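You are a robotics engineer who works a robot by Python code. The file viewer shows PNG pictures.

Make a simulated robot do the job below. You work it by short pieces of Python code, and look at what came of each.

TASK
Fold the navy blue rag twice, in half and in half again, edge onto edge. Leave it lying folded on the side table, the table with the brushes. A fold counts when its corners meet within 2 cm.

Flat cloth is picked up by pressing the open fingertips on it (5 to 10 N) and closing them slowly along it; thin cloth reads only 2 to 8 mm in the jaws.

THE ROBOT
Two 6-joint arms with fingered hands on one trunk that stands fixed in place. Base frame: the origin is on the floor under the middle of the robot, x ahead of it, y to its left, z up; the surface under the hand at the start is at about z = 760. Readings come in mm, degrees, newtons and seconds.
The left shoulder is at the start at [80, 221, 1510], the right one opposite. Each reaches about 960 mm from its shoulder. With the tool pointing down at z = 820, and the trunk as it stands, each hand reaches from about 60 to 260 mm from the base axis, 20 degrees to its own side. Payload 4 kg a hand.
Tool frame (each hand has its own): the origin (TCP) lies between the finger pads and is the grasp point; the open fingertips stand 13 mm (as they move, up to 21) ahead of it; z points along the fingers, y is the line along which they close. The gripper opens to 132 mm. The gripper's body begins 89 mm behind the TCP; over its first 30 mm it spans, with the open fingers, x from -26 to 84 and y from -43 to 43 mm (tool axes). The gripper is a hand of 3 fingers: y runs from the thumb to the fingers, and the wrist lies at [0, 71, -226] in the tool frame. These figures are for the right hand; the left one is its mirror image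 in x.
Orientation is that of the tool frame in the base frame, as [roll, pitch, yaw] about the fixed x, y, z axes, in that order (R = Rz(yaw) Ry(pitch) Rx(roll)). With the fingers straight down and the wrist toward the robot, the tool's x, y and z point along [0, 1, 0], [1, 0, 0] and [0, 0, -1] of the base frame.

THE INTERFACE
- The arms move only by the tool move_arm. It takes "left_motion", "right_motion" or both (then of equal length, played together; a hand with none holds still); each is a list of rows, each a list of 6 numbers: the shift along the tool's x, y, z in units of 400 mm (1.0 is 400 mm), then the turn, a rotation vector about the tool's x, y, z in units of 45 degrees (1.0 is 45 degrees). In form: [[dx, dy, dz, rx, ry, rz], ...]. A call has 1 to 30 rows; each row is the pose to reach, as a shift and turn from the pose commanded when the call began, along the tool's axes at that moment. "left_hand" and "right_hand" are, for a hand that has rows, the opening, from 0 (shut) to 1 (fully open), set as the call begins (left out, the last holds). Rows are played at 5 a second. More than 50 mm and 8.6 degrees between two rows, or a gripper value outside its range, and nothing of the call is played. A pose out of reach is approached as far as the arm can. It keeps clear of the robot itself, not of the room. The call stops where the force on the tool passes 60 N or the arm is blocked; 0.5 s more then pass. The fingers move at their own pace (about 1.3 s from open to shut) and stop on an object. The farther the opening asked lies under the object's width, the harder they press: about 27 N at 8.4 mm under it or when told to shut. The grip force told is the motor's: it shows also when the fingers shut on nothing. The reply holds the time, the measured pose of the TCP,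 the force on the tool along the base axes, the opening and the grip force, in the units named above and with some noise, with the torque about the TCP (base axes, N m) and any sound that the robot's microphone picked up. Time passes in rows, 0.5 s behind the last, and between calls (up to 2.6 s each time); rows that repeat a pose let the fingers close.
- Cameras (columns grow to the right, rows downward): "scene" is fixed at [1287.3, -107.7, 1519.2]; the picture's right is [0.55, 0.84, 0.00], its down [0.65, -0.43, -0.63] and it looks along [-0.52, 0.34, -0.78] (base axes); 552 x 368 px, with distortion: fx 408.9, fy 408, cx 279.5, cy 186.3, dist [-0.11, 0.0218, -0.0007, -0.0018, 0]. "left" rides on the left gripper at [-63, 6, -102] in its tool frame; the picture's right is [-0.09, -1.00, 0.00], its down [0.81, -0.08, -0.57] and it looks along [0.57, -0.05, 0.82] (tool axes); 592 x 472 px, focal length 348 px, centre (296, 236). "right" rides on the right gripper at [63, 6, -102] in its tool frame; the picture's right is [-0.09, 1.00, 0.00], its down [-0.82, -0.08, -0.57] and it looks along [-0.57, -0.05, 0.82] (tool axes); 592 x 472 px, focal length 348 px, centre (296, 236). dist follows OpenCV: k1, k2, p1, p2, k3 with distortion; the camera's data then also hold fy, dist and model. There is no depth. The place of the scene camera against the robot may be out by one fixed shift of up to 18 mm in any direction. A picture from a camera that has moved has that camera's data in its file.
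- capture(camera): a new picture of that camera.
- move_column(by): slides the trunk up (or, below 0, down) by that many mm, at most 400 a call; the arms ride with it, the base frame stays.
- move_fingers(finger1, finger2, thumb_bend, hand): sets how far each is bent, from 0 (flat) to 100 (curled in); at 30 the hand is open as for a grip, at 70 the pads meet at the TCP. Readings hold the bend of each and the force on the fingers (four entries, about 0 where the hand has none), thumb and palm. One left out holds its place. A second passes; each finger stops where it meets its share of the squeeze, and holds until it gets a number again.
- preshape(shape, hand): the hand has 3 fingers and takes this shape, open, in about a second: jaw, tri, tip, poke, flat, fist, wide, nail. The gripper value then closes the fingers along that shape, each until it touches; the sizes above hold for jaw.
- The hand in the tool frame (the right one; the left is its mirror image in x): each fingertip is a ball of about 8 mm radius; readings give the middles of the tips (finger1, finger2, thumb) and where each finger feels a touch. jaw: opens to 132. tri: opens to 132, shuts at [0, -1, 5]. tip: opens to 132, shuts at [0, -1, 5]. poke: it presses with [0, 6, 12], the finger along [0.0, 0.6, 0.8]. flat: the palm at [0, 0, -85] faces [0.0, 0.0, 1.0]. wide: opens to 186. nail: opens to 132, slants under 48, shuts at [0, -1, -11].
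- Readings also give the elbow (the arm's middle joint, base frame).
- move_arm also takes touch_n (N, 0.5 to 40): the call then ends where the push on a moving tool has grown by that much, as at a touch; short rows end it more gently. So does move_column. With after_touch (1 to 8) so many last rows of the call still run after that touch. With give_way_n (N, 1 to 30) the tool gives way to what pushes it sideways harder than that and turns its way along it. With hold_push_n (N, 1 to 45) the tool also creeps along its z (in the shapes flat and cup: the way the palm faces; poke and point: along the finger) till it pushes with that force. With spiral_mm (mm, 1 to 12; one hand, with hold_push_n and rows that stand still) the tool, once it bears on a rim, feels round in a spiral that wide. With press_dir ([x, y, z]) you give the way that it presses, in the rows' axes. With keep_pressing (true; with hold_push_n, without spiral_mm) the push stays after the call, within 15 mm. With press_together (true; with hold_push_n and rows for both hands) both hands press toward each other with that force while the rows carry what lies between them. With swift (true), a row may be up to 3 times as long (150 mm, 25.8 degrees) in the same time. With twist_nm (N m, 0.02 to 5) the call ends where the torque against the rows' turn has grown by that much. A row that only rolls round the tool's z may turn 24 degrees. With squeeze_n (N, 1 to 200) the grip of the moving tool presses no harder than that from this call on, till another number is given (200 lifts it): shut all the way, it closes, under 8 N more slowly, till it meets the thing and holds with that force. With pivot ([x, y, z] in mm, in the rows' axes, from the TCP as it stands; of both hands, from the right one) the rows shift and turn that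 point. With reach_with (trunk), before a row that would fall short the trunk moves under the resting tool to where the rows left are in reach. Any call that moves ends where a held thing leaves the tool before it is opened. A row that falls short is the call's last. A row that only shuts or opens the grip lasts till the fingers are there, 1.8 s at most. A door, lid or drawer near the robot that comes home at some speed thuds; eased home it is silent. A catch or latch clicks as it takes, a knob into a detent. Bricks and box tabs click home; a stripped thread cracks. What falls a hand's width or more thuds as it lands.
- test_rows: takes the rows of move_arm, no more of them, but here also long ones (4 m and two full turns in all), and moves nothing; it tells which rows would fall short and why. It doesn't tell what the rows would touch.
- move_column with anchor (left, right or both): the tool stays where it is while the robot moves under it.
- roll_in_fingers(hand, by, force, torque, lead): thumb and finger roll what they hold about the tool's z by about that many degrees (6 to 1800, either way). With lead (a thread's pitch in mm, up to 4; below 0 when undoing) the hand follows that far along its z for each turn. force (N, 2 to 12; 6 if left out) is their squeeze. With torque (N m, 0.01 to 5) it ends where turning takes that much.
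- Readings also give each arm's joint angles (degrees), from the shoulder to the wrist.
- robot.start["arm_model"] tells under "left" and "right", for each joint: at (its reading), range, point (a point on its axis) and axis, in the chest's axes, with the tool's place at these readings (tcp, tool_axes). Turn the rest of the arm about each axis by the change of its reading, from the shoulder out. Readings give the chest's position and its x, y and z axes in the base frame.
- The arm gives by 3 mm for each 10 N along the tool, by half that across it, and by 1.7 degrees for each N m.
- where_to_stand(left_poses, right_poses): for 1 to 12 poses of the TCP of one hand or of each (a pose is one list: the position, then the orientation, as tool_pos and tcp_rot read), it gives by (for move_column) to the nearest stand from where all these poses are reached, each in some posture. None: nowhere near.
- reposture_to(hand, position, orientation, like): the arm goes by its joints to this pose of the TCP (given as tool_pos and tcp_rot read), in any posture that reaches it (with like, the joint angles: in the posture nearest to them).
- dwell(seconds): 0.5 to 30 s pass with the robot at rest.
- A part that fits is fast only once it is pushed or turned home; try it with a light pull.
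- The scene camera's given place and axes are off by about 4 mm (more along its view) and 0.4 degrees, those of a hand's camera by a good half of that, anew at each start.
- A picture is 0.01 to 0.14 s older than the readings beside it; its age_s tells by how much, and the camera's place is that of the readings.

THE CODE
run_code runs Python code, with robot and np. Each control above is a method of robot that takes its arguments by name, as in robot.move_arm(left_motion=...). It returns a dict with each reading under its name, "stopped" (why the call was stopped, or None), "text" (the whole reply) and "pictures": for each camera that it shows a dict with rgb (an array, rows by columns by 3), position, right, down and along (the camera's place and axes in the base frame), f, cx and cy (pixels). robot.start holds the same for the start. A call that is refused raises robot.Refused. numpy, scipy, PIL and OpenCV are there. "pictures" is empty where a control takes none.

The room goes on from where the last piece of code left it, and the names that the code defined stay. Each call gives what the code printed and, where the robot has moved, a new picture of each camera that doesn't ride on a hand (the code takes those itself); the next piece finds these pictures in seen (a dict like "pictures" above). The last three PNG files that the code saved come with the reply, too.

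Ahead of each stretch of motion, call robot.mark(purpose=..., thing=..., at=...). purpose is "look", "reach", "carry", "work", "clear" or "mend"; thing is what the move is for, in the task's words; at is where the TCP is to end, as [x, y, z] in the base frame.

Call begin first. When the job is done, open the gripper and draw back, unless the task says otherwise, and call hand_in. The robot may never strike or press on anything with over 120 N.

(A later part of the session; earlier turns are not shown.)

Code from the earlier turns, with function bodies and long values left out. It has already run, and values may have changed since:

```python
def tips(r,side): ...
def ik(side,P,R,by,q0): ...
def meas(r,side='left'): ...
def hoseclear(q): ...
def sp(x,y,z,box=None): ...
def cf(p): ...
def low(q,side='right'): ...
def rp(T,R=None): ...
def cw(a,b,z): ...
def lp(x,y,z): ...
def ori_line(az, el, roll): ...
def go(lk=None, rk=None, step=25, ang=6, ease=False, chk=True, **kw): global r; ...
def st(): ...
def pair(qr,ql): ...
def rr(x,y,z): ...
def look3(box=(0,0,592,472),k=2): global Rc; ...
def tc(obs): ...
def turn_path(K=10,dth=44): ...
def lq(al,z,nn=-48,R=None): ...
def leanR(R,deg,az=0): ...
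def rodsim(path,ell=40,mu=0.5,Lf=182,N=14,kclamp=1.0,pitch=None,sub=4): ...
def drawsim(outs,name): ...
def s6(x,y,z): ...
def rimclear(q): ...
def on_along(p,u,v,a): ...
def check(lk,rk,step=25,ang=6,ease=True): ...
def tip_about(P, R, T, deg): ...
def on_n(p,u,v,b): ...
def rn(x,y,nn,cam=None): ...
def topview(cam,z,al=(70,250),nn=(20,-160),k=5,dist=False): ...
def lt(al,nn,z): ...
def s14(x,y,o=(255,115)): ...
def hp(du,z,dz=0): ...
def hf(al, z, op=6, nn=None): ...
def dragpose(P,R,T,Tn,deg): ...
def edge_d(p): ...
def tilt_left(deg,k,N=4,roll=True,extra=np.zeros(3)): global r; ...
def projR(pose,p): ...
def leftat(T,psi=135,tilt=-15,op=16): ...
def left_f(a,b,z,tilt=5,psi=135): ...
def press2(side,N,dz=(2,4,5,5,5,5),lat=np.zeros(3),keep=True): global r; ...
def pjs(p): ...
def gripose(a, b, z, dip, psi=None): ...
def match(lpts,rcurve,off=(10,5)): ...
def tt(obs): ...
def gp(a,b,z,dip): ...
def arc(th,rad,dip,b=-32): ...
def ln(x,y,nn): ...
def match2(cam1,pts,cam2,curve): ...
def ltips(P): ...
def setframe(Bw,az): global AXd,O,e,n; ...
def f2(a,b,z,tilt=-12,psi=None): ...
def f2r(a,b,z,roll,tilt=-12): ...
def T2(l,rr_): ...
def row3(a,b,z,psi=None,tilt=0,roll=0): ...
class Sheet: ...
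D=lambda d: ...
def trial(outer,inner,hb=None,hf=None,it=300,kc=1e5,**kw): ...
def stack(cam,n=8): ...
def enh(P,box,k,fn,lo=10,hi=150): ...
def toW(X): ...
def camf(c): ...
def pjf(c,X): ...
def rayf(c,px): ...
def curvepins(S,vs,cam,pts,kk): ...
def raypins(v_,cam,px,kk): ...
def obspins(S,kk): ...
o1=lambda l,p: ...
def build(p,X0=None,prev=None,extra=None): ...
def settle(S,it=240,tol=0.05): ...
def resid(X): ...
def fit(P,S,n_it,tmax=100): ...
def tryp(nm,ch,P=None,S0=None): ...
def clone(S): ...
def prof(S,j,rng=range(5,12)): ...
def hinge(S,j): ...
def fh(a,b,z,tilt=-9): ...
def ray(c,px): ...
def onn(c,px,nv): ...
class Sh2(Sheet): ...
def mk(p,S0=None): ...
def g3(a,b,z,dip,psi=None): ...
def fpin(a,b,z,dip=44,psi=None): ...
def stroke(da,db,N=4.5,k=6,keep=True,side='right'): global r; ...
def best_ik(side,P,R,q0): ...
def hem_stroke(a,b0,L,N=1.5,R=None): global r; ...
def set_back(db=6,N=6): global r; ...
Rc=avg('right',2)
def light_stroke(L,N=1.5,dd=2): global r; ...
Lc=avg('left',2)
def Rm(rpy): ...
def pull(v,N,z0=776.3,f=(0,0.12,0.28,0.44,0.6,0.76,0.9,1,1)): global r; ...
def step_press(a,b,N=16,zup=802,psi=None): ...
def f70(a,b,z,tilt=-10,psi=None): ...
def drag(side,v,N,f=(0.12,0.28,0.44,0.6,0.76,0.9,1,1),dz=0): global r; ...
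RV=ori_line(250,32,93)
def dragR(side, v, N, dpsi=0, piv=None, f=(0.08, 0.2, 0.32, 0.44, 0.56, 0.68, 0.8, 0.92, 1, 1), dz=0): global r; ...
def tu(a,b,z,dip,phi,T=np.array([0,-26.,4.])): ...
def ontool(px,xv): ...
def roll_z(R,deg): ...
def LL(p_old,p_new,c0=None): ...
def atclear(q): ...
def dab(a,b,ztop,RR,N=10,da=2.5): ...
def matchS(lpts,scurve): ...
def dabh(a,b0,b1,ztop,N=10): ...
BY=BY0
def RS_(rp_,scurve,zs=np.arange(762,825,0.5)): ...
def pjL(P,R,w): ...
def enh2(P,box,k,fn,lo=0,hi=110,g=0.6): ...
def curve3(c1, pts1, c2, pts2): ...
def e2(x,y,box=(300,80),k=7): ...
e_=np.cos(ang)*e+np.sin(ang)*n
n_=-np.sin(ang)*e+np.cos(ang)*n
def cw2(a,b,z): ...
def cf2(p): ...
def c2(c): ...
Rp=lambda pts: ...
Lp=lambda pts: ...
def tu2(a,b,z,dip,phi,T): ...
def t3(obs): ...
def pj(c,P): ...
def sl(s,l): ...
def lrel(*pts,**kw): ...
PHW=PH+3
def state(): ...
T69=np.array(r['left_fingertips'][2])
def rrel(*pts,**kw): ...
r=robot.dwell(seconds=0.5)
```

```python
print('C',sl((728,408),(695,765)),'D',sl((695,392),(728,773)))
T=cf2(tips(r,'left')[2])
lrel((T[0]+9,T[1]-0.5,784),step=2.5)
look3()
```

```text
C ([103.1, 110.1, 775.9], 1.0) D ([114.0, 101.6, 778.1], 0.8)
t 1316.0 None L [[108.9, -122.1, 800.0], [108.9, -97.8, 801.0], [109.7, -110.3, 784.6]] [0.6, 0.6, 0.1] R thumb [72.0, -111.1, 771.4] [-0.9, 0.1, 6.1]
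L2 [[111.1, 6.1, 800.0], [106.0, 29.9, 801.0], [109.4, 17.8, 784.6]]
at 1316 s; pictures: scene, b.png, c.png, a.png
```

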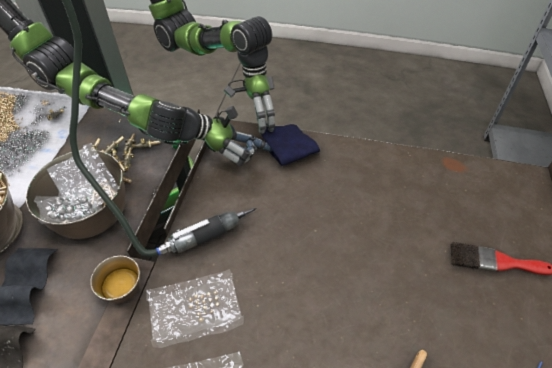

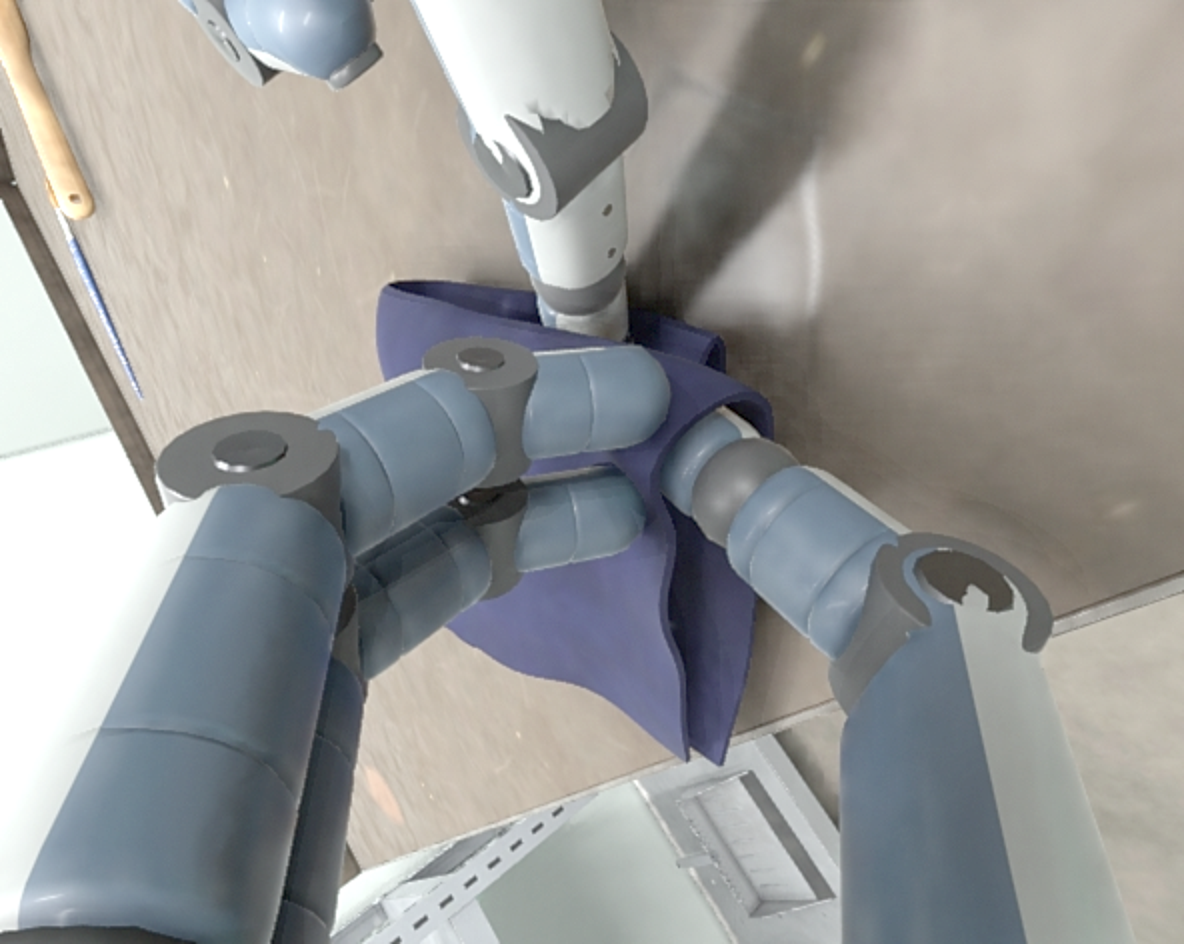

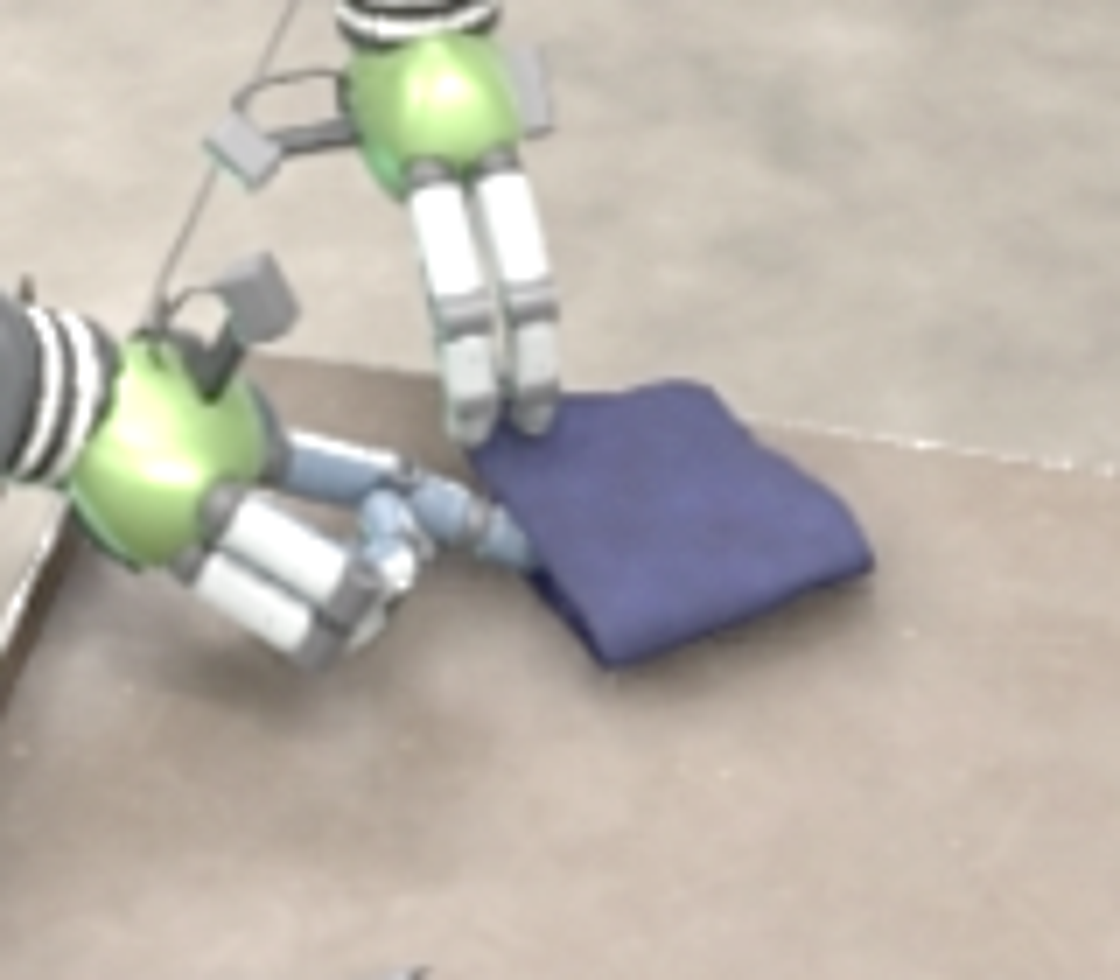

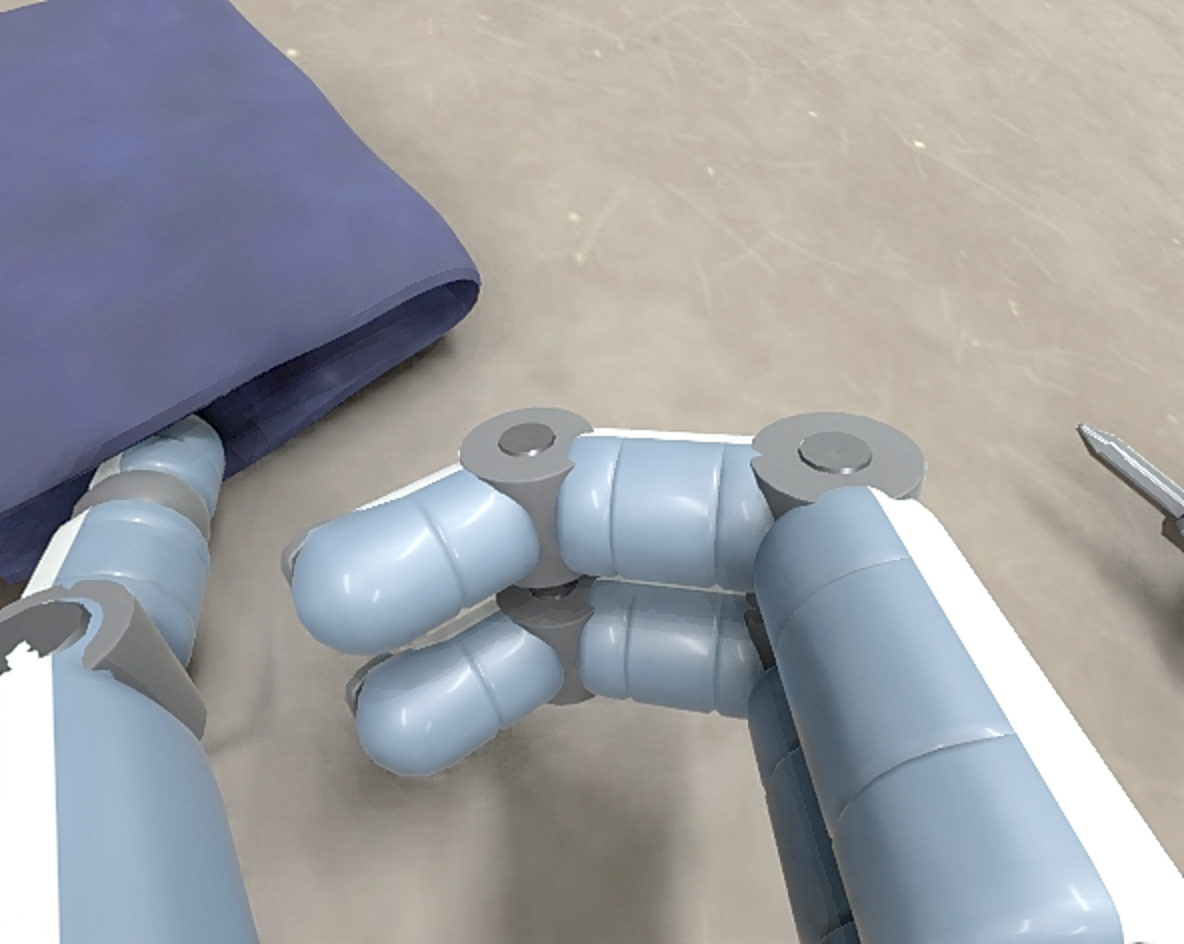

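```python
print('C',sl((712,388),(688,760)),'D',sl((682,380),(722,765)),'NL',t3([(Lc,(722,338)),(Rc,(8+9,583+3))]))
lrel((106,17.5,781),(104,17.5,778),step=2.5)
press2('left',5,dz=(1.5,3,4,5,5,5)); print('L2',[cf2(t).tolist() for t in tips(r,'left')])
look3()
```

```text
C ([112.6, 107.9, 778.2], 0.4) D ([122.3, 100.3, 778.0], 1.0) NL ([104.4, 5.7, 766.0], [0.7, 0.7])
t 1317.2 None L [[104.2, -122.3, 795.0], [105.9, -98.3, 794.0], [104.9, -110.5, 779.6]] [-0.1, -0.2, 0.2] R thumb [72.0, -111.1, 771.4] [-1.2, -0.4, 5.7]
L2 [[106.5, 4.9, 795.0], [103.2, 28.8, 794.0], [104.8, 16.6, 779.6]]
t 1318.6 None L [[103.0, -122.0, 787.7], [103.9, -98.5, 788.0], [103.3, -109.8, 772.9]] [-0.3, 0.1, 5.4] R thumb [72.0, -111.2, 771.3] [-1.4, -0.3, 4.8]
L2 [[105.3, 5.0, 787.7], [101.3, 28.2, 788.0], [103.0, 17.0, 772.9]]
at 1319 s; pictures: scene, b.png, c.png, a.png
```

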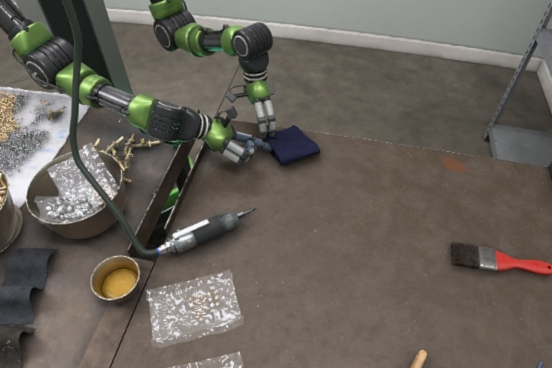

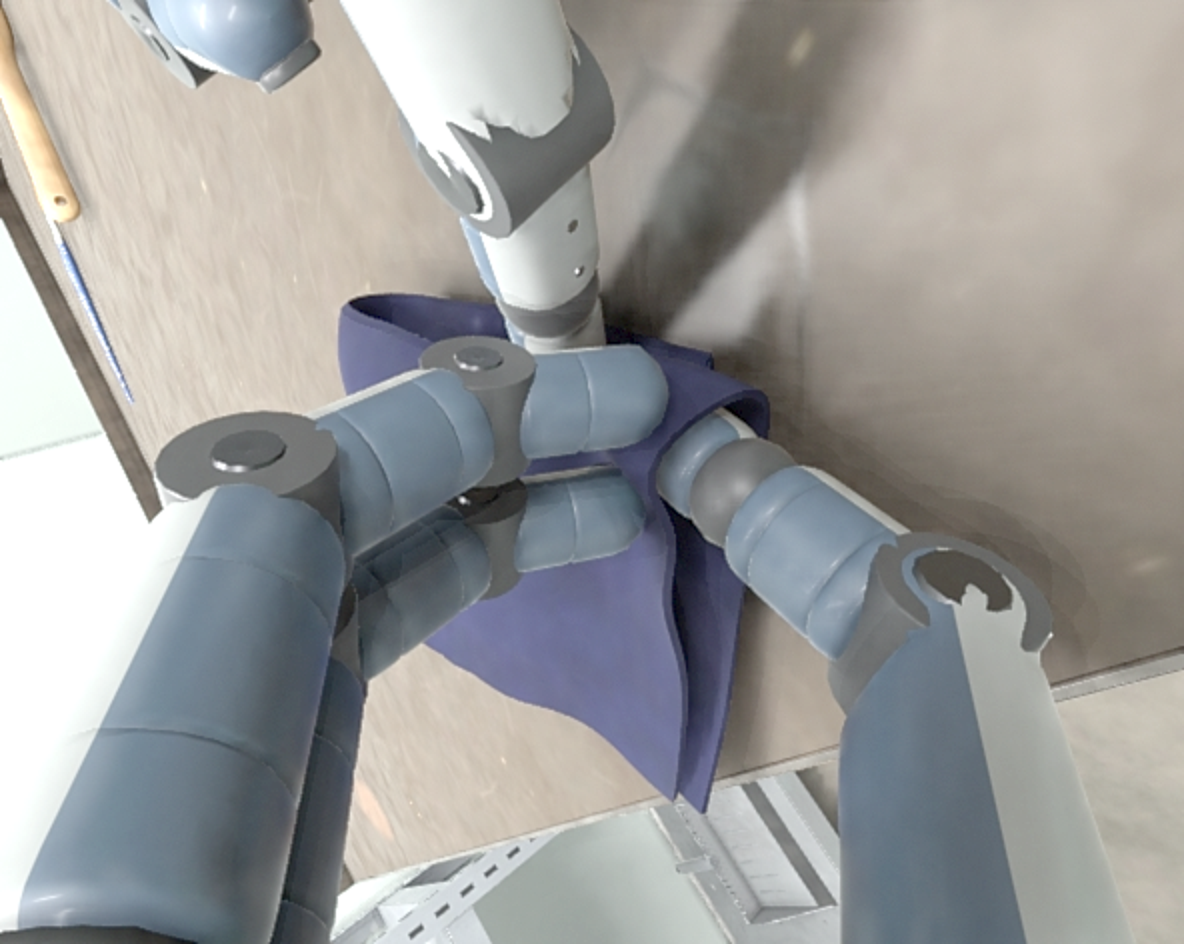

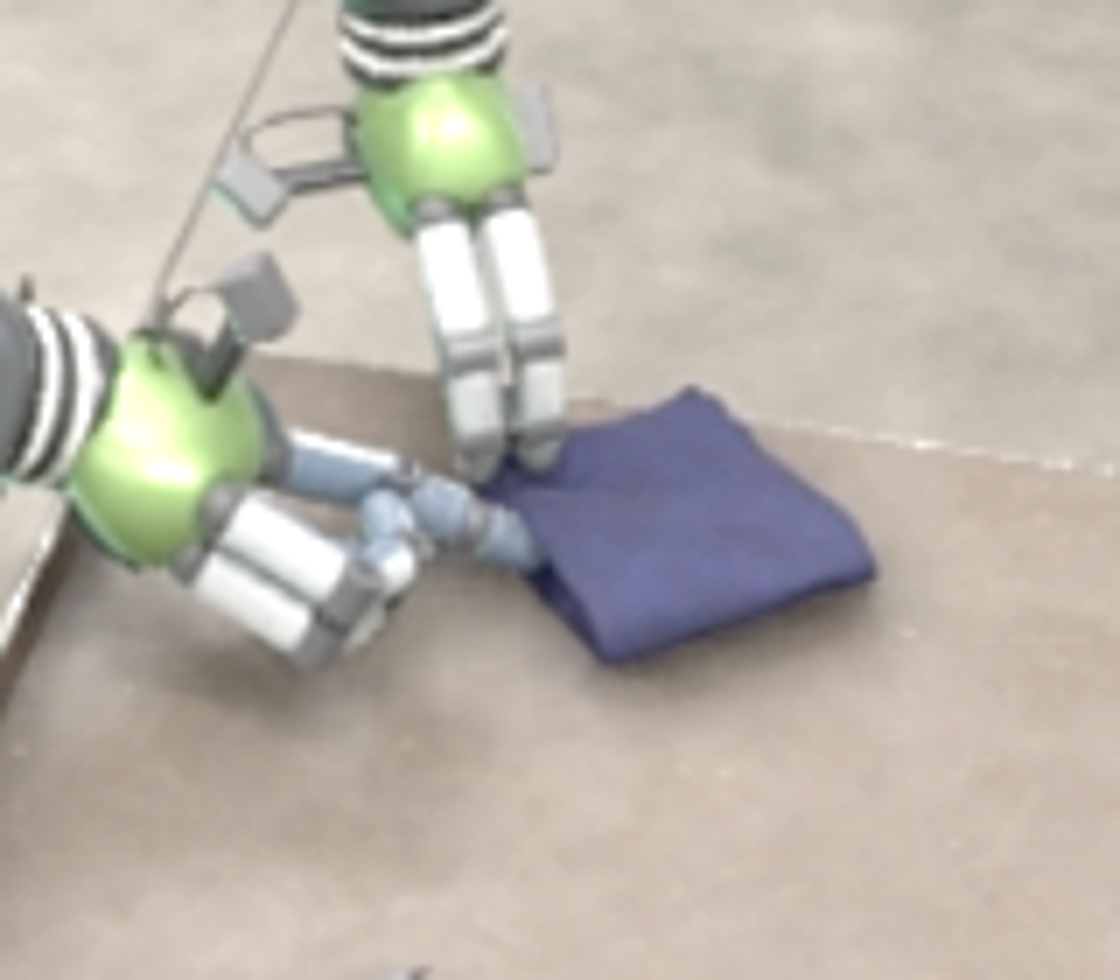

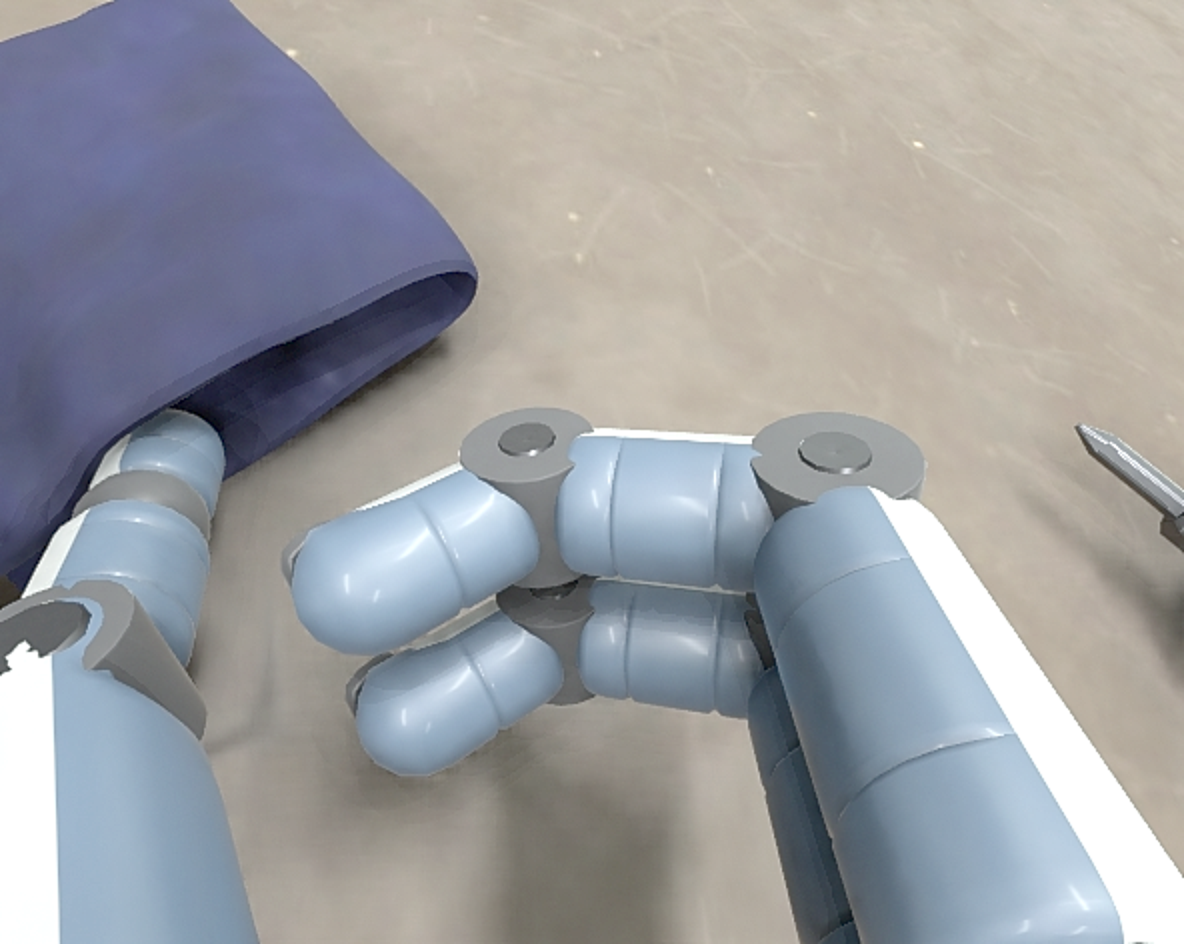

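```python
print('C',sl((712,398),(672,799)),'D',sl((692,386),(703,812)))
for z in (770,776): print(z,[c2(cf(sp(x,y,z))).tolist() for x,y in [(612,665),(690,640),(760,612),(820,592),(874,577)]],[c2(rr(x+9,y+3,z)).tolist() for x,y in [(478,285),(420,195),(350,125),(295,62),(232,0)]])
LH=12
ql0=np.array(r['left_joint angles']); qr0=np.array(r['right_joint angles'])
for nm in ('RV','RQe','RN','RN2'):
    for b in (45,60,72,84):
        qr,e2_=ik('right',*rp(cw2(14,b,775),globals()[nm]),BY,qr0)
        print(nm,b,round(e2_,1),pair(qr,ql0),rimclear(qr),hoseclear(qr)[0],atclear(qr))
```

```text
C ([110.6, 107.3, 776.2], 1.3) D ([119.6, 103.2, 776.2], 1.1)
770 [[7.3, 14.9, 770.0], [6.2, 45.2, 770.0], [7.8, 73.9, 770.0], [7.3, 98.1, 770.0], [5.7, 119.3, 770.0]] [[-0.8, 16.7, 770.0], [-6.4, 47.7, 770.0], [-5.3, 77.1, 770.0], [-6.3, 104.7, 770.0], [-5.1, 134.6, 770.0]]
776 [[2.3, 12.6, 776.0], [1.4, 42.5, 776.0], [2.9, 71.1, 776.0], [2.4, 95.0, 776.0], [0.8, 116.1, 776.0]] [[3.2, 12.5, 776.0], [-2.2, 42.1, 776.0], [-1.2, 70.0, 776.0], [-2.2, 96.3, 776.0], [-1.0, 124.8, 776.0]]
RV 45 13.8 (17, 'thumb2', [707.0, 271.0, 805.0], 'fing', [661.0, 289.0, 791.0]) 83 62 71
RV 60 21.7 (12, 'thumb2', [703.0, 283.0, 808.0], 'fing', [661.0, 289.0, 791.0]) 88 69 82
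RV 72 28.1 (10, 'thumb2', [700.0, 292.0, 810.0], 'fing', [661.0, 289.0, 791.0]) 93 75 91
RV 84 34.7 (10, 'thumb2', [697.0, 300.0, 813.0], 'fing', [661.0, 289.0, 791.0]) 97 81 101
RQe 45 0.0 (16, 'thumb2', [709.0, 282.0, 799.0], 'fing', [661.0, 289.0, 791.0]) 78 110 75
RQe 60 0.0 (6, 'h110', [678.0, 228.0, 847.0], 'fing2', [643.0, 294.0, 836.0]) 83 110 83
RQe 72 3.3 (-3, 'h110', [678.0, 238.0, 849.0], 'fing2', [643.0, 294.0, 836.0]) 86 107 92
RQe 84 10.6 (-11, 'h110', [674.0, 246.0, 852.0], 'fing2', [643.0, 294.0, 836.0]) 89 112 101
RN 45 0.0 (12, 'h110', [670.0, 218.0, 847.0], 'fing2', [643.0, 294.0, 836.0]) 77 122 79
RN 60 0.0 (-1, 'h110', [672.0, 232.0, 847.0], 'fing2', [643.0, 294.0, 836.0]) 82 125 87
RN 72 0.0 (-10, 'h110', [673.0, 244.0, 847.0], 'fing2', [643.0, 294.0, 836.0]) 85 122 94
RN 84 6.1 (-18, 'h110', [671.0, 253.0, 850.0], 'fing2', [643.0, 294.0, 836.0]) 88 123 103
RN2 45 0.0 (3, 'h110', [659.0, 224.0, 843.0], 'fing2', [643.0, 294.0, 836.0]) 70 142 85
RN2 60 0.0 (-11, 'h110', [661.0, 238.0, 843.0], 'fing2', [643.0, 294.0, 836.0]) 73 146 92
RN2 72 0.0 (-21, 'h110', [662.0, 250.0, 843.0], 'fing2', [643.0, 294.0, 836.0]) 75 146 99
RN2 84 1.2 (-31, 'h110', [663.0, 262.0, 844.0], 'fing2', [643.0, 294.0, 836.0]) 78 141 107
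at 1319 s; pictures: none, as the robot has not moved
```

```python
res=[]
for az in (234,240,246,252,258):
    for el in (20,25,30,38):
        for roll in (70,93,120,150):
            RR=ori_line(az,el,roll)
            qr,e2_=ik('right',*rp(cw2(13,72,775),RR),BY,qr0)
            res.append((round(e2_,1),pair(qr,ql0)[0],az,el,roll,rimclear(qr),hoseclear(qr)[0],atclear(qr),low(qr)))
res.sort(key=lambda x:max(x[0]-1,0)*1.0+max(14-x[1],0))
for x in res[:12]: print(x)
for az in range(222,256,2):
    for nm in ('RV','RQe','RN'):
        if np.abs(ori_line(az,30,93)-globals()[nm]).max()<0.02: print(nm,az)
```

```text
(np.float64(10.7), 8, 240, 25, 93, 58, 100, 86, 959)
(np.float64(10.8), 8, 240, 25, 70, 57, 101, 81, 958)
(np.float64(14.4), 11, 240, 20, 93, 37, 104, 84, 946)
(np.float64(14.5), 11, 240, 20, 70, 37, 105, 82, 946)
(np.float64(9.5), 6, 240, 30, 70, 79, 97, 82, 971)
(np.float64(10.6), 7, 240, 25, 120, 58, 100, 108, 959)
(np.float64(9.6), 6, 240, 30, 93, 79, 97, 89, 972)
(np.float64(14.1), 10, 240, 20, 120, 38, 104, 105, 947)
(np.float64(9.5), 5, 240, 30, 120, 80, 97, 112, 972)
(np.float64(1.9), -3, 234, 25, 70, 53, 117, 86, 956)
(np.float64(5.3), 0, 234, 20, 120, 33, 121, 106, 943)
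(np.float64(5.4), 0, 234, 20, 70, 32, 121, 87, 943)
at 1319 s; pictures: none, as the robot has not moved
```

```python
v=-3*e_-22*n_
Pr,Rr=meas(r,'right'); Pl,Rl=meas(r,'left')
qr,e2_=ik('right',Pr+v,Rr,BY,qr0); ql,e1=ik('left',Pl+v,Rl,BY,ql0)
print(round(e2_,1),round(e1,1),pair(qr,ql),rimclear(qr),hoseclear(qr),atclear(qr),low(qr))
print('now',rimclear(qr0),hoseclear(qr0))
for az in (240,243,246):
  for b in (60,72,80):
    RR=ori_line(az,27,93)
    q,e2_=ik('right',*rp(cw2(13,b,775)+v,RR),BY,qr0); print(az,b,round(e2_,1),pair(q,ql)[:2],pair(q,ql)[3],rimclear(q),hoseclear(q)[0],atclear(q))
```

```text
0.0 0.0 (-5, 'thumb', [676.0, 261.0, 771.0], 'fing', [663.0, 267.0, 793.0]) 39 (81, 11) 89 886
now 46 (94, 11)
240 60 0.0 (15, 'h110') fing2 59 93 61
240 72 0.0 (6, 'h110') fing2 60 90 68
240 80 4.1 (-1, 'h110') fing2 62 91 74
243 60 0.0 (18, 'thumb2') fing 59 79 59
243 72 5.4 (11, 'h110') fing2 62 80 68
243 80 9.7 (4, 'h110') fing2 65 84 74
246 60 5.4 (16, 'thumb2') fing 62 67 59
246 72 11.6 (14, 'thumb2') fing 65 73 68
246 80 15.7 (9, 'h110') fing2 68 77 74
at 1319 s; pictures: none, as the robot has not moved
```

```python
v=-3*e_-25*n_
robot.mark(purpose='carry',thing='navy blue rag',at=(Pl+v).round().tolist())
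f=(0.06,0.16,0.28,0.4,0.52,0.64,0.76,0.88,0.96,1,1)
Pr,Rr=meas(r,'right'); Pl,Rl=meas(r,'left')
r=robot.move_arm(left_motion=[list(Rl.T@v*x/400)+[0,0,0] for x in f],right_motion=[list(Rr.T@v*x/400)+[0,0,0] for x in f]); st()
print('L2',[cf2(t).tolist() for t in tips(r,'left')],'R2',cf2(tips(r,'right')[2]))
look3()
```

```text
t 1321.0 None L [[95.5, -146.5, 788.3], [96.3, -122.9, 788.6], [95.8, -134.3, 773.6]] [0.1, 1.4, 3.5] R thumb [63.3, -133.0, 771.8] [-0.6, 0.5, 6.0]
L2 [[103.0, -20.6, 788.3], [98.9, 2.7, 788.6], [100.8, -8.5, 773.6]] R2 [ 68.7 -14.1 771.8]
at 1321 s; pictures: scene, b.png, c.png, a.png
```

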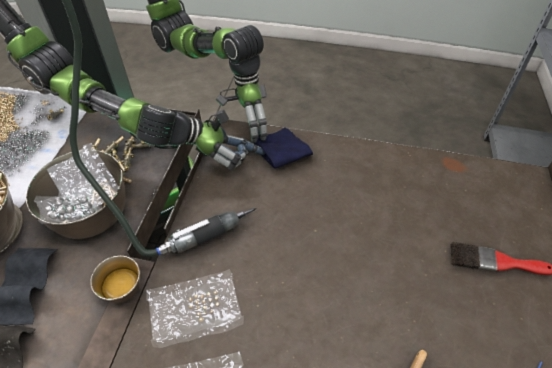

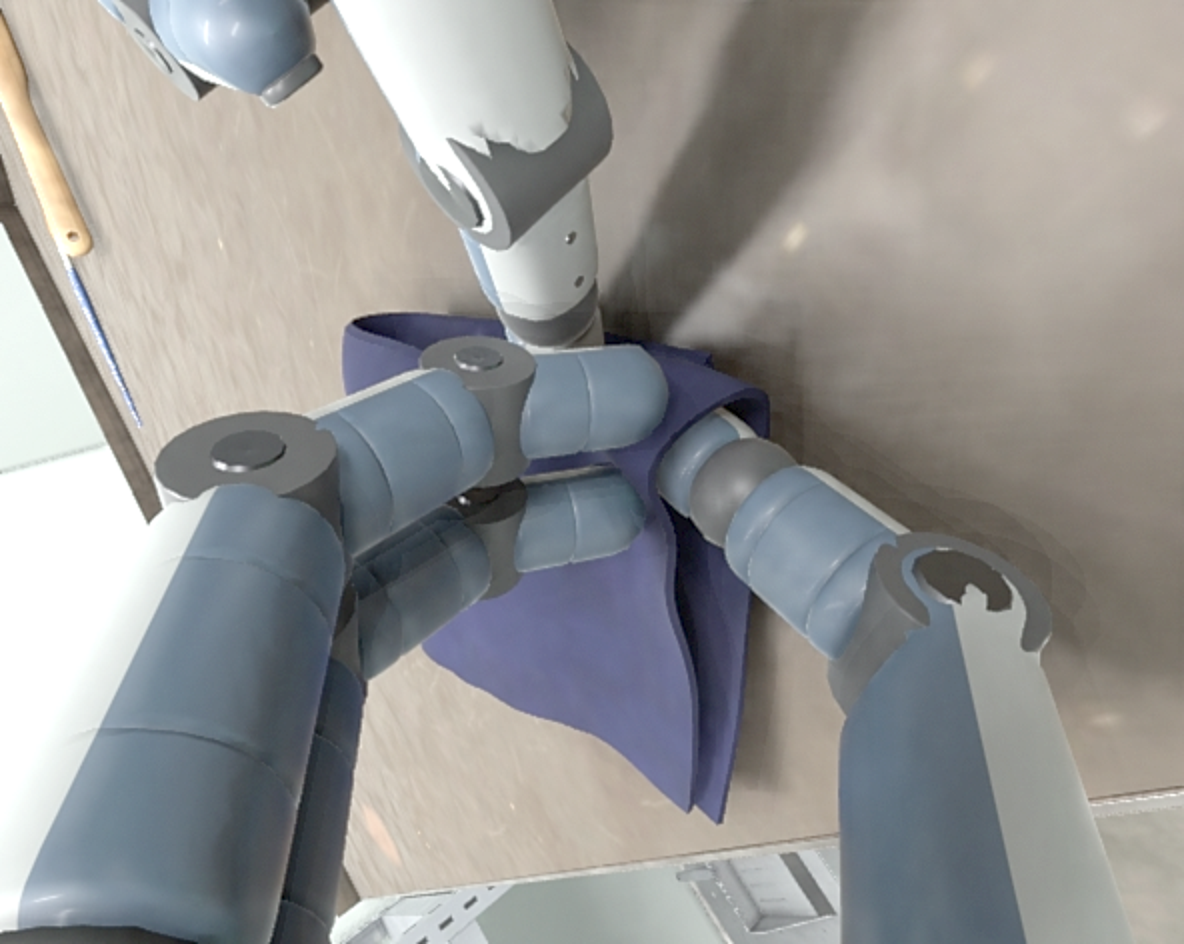

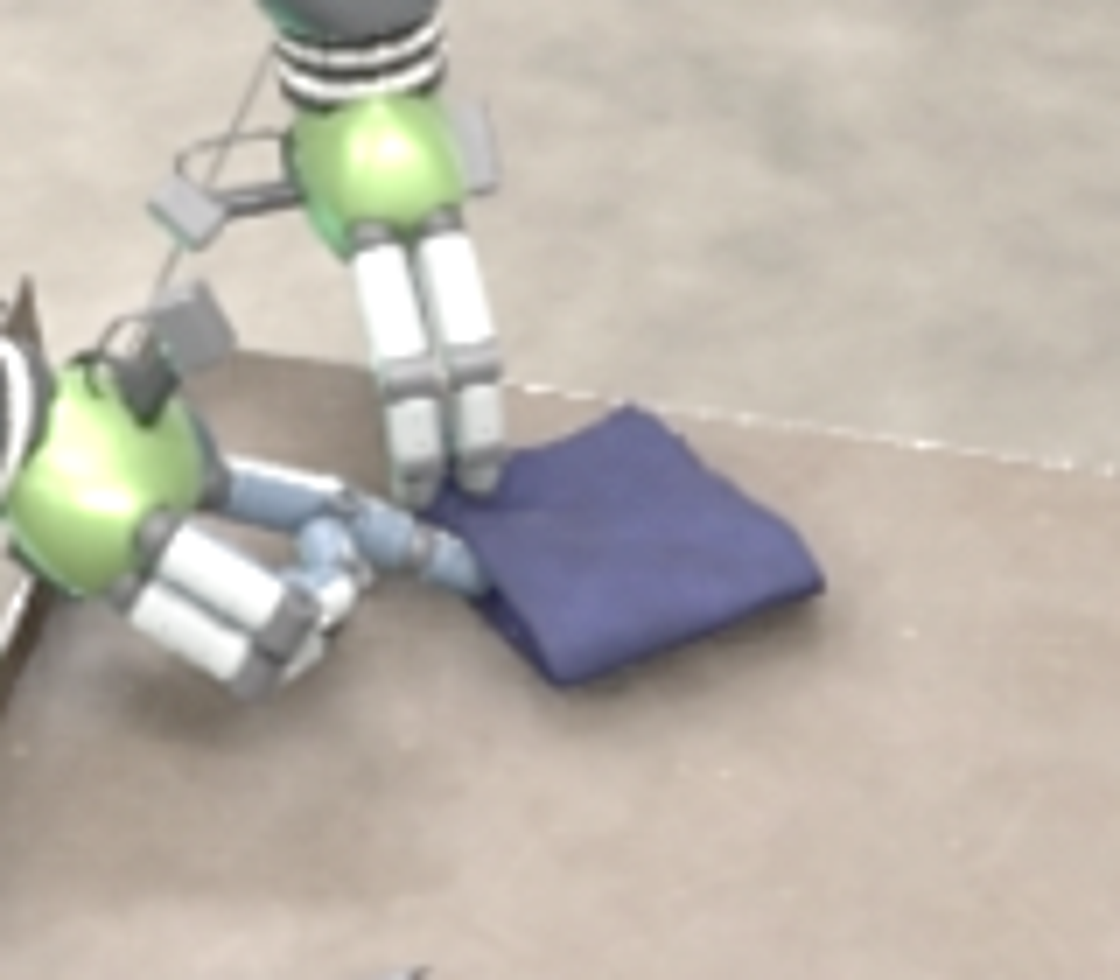

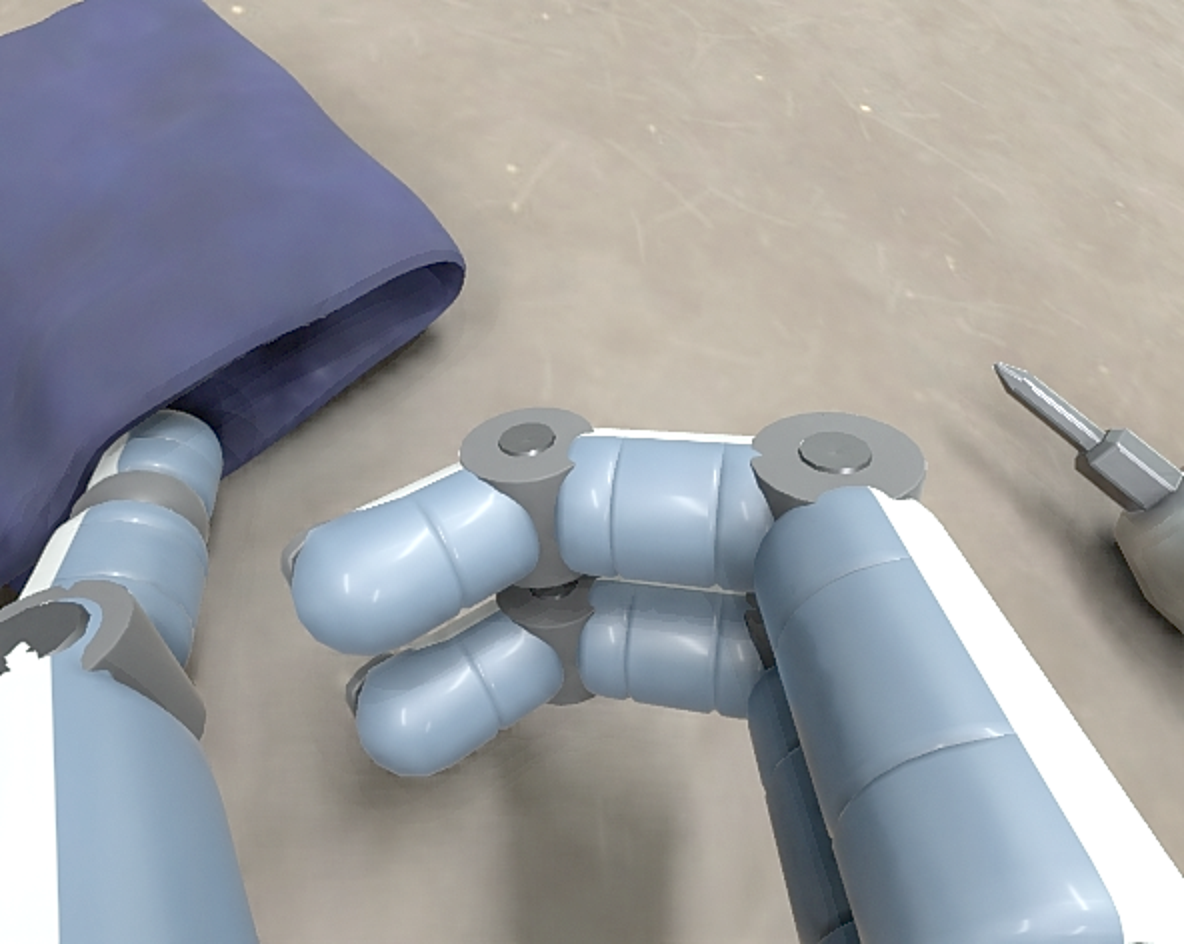

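```python
print('B?',c2(cf(sp(684,438,763))),'C',sl((655,420),(690,811)),'D',sl((630,404),(719,823)))
for z in (776,): print(z,[c2(cf(sp(x,y,z))).tolist() for x,y in [(562,687),(640,660),(710,632),(770,607),(824,590)]])
press2('left',6,dz=(0.3,0.5,0.5,0.5))
RW=ori_line(241,27,93)
T0=tips(r,'right')[2]; ql0=np.array(r['left_joint angles']); qr0=np.array(r['right_joint angles'])
ks=[rp(T0+np.array([0,0,7.])-n_*1,RV),rp(T0+np.array([0,0,11.])-n_*9-e_*2,RV),rp(T0+np.array([0,0,22.])-n_*22-e_*8,RV),rp(cw2(32,-22,815),RW),rp(cw2(16,20,818),RW)]
for k in ks:
    q,er=ik('right',*k,BY,qr0); print(round(er,1),pair(q,ql0)[:2],rimclear(q),hoseclear(q)[0],atclear(q),low(q))
```

```text
B? [106.4  93.1 763. ] C ([111.1, 83.7, 774.7], 2.1) D ([120.4, 77.4, 776.7], 1.4)
776 [[0.5, -7.5, 776.0], [0.3, 22.5, 776.0], [1.8, 50.6, 776.0], [3.5, 75.4, 776.0], [2.8, 96.7, 776.0]]
t 1322.0 None L [[95.4, -146.5, 788.0], [96.3, -122.9, 788.3], [95.7, -134.2, 773.3]] [0.2, 1.8, 6.2] R thumb [63.2, -133.5, 771.7] [0.2, 0.6, 5.4]
0.0 (-9, 'thumb') 44 77 92 887
0.0 (-7, 'thumb') 44 71 91 886
0.0 (5, 'thumb') 50 58 92 885
0.0 (29, 'thumb') 68 70 88 884
0.0 (27, 'thumb2') 89 83 81 914
at 1322 s; pictures: scene
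```

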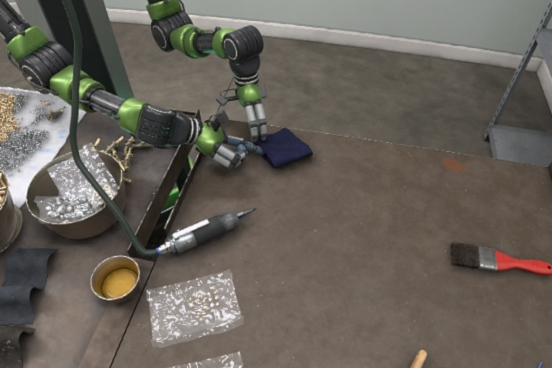

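```python
robot.mark(purpose='work',thing='navy blue rag',at=rp(cw2(13,47,776),RW)[0].round().tolist())
go(None,ks,step=11,chk=False); print(cf2(tips(r,'right')[2]))
look3()
```

```text
t 1324.7 None L [[95.1, -146.5, 787.8], [95.9, -122.9, 788.1], [95.3, -134.2, 773.1]] [-0.8, 0.6, 6.5] R thumb [19.2, -89.2, 813.9] [0.0, -0.8, 0.6]
[ 16.5  19.6 813.9]
at 1325 s; pictures: scene, b.png, c.png, a.png
```

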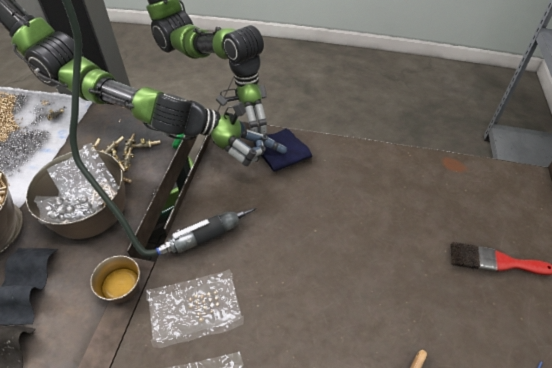

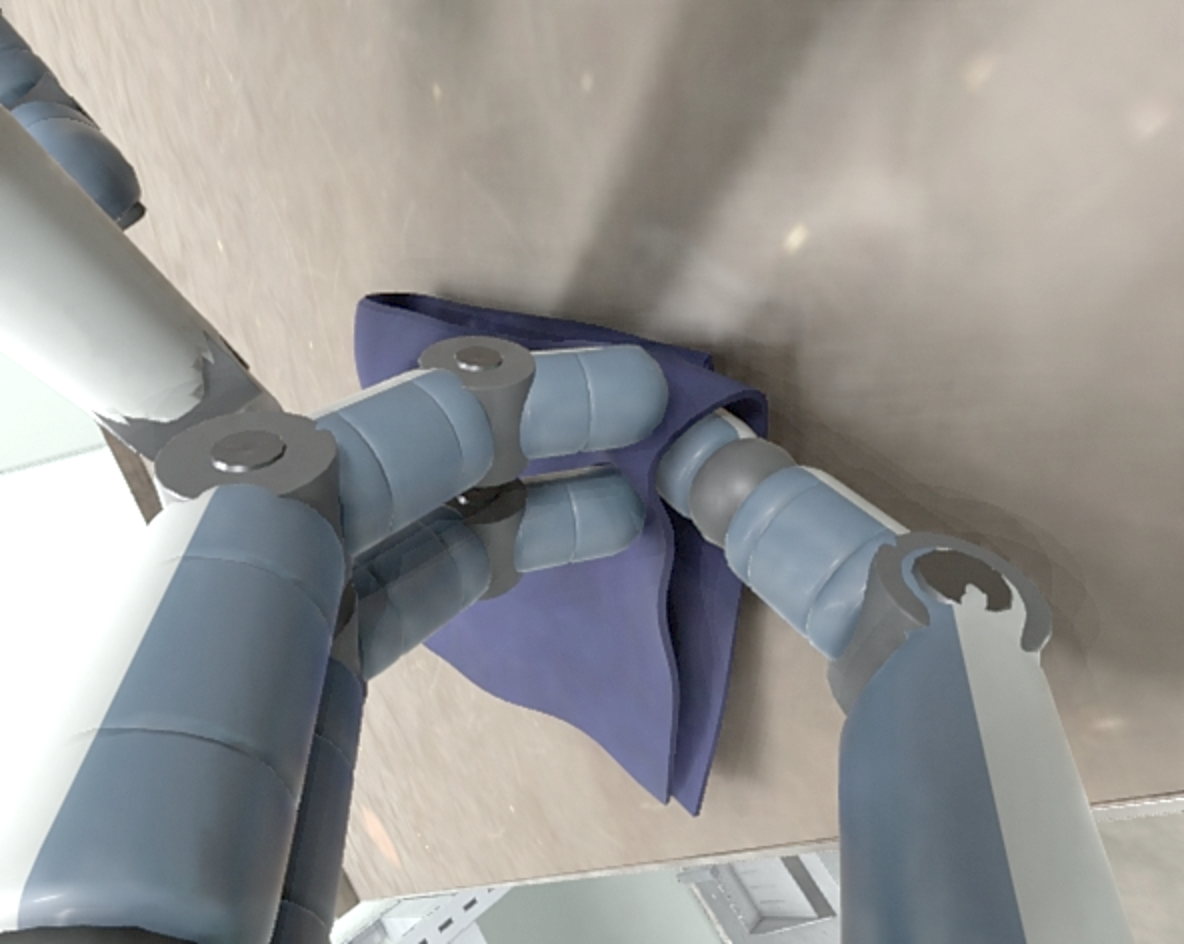

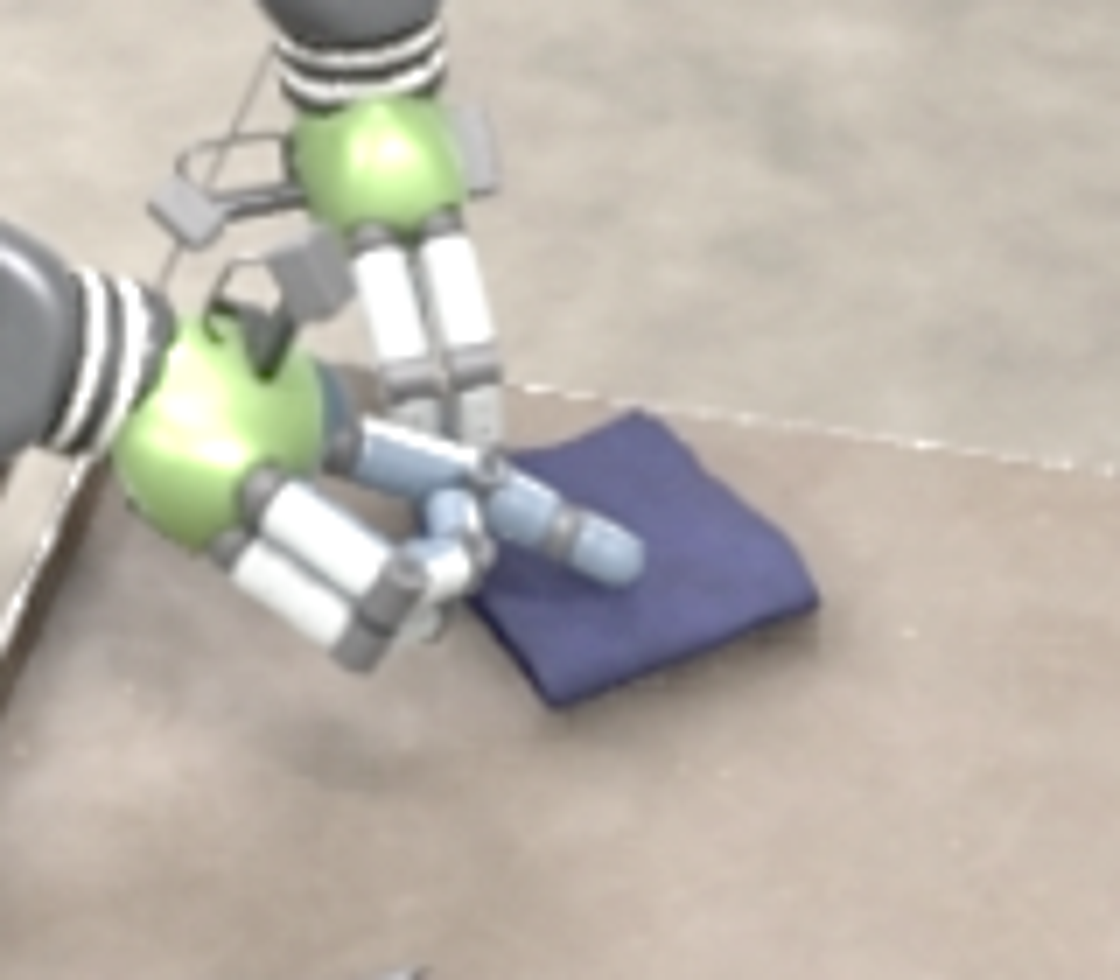

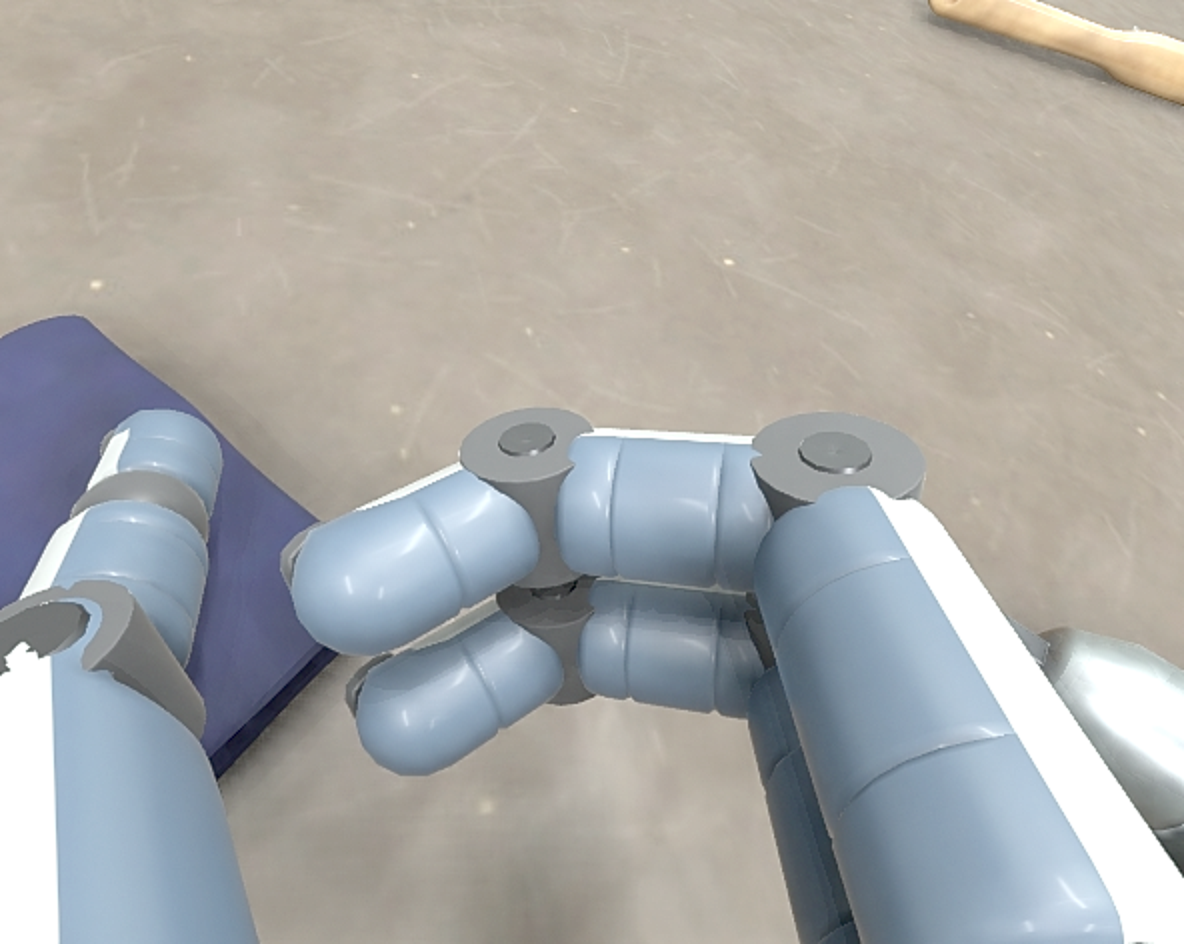

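```python
print('C',sl((655,421),(668,803)),'D',sl((636,409),(697,815)),'NL',c2(lp(712,354,764)),'hem',[c2(lp(x,y,766)).tolist() for x,y in [(600,326),(500,308),(420,294)]])
for z in (768,774): print(z,[c2(cf(sp(x,y,z))).tolist() for x,y in [(558,708),(640,678),(710,645),(770,620),(818,603)]],[c2(rr(x+9,y+3,z)).tolist() for x,y in [(318,520),(230,440),(150,372),(88,318)]])
SS=stack('scene',16); enh2(SS,(250,112,330,177),14,'a.png',hi=140,g=0.8)
```

```text
C ([107.1, 81.5, 777.9], 1.6) D ([115.5, 77.5, 778.1], 1.3) NL [100.3 -19.2 764. ] hem [[73.1, -19.0, 766.0], [38.2, -16.2, 766.0], [0.3, -13.0, 766.0]]
768 [[-1.3, -9.9, 768.0], [-0.9, 22.0, 768.0], [2.6, 51.4, 768.0], [4.4, 76.3, 768.0], [4.5, 95.8, 768.0]] [[-5.4, 14.1, 768.0], [-5.5, 47.3, 768.0], [-4.5, 78.4, 768.0], [-4.0, 104.3, 768.0]]
774 [[-6.1, -12.0, 774.0], [-5.7, 19.5, 774.0], [-2.2, 48.6, 774.0], [-0.5, 73.3, 774.0], [-0.4, 92.8, 774.0]] [[-3.8, 11.2, 774.0], [-3.8, 43.3, 774.0], [-2.8, 73.2, 774.0], [-2.4, 98.2, 774.0]]
at 1325 s; pictures: a.png
```

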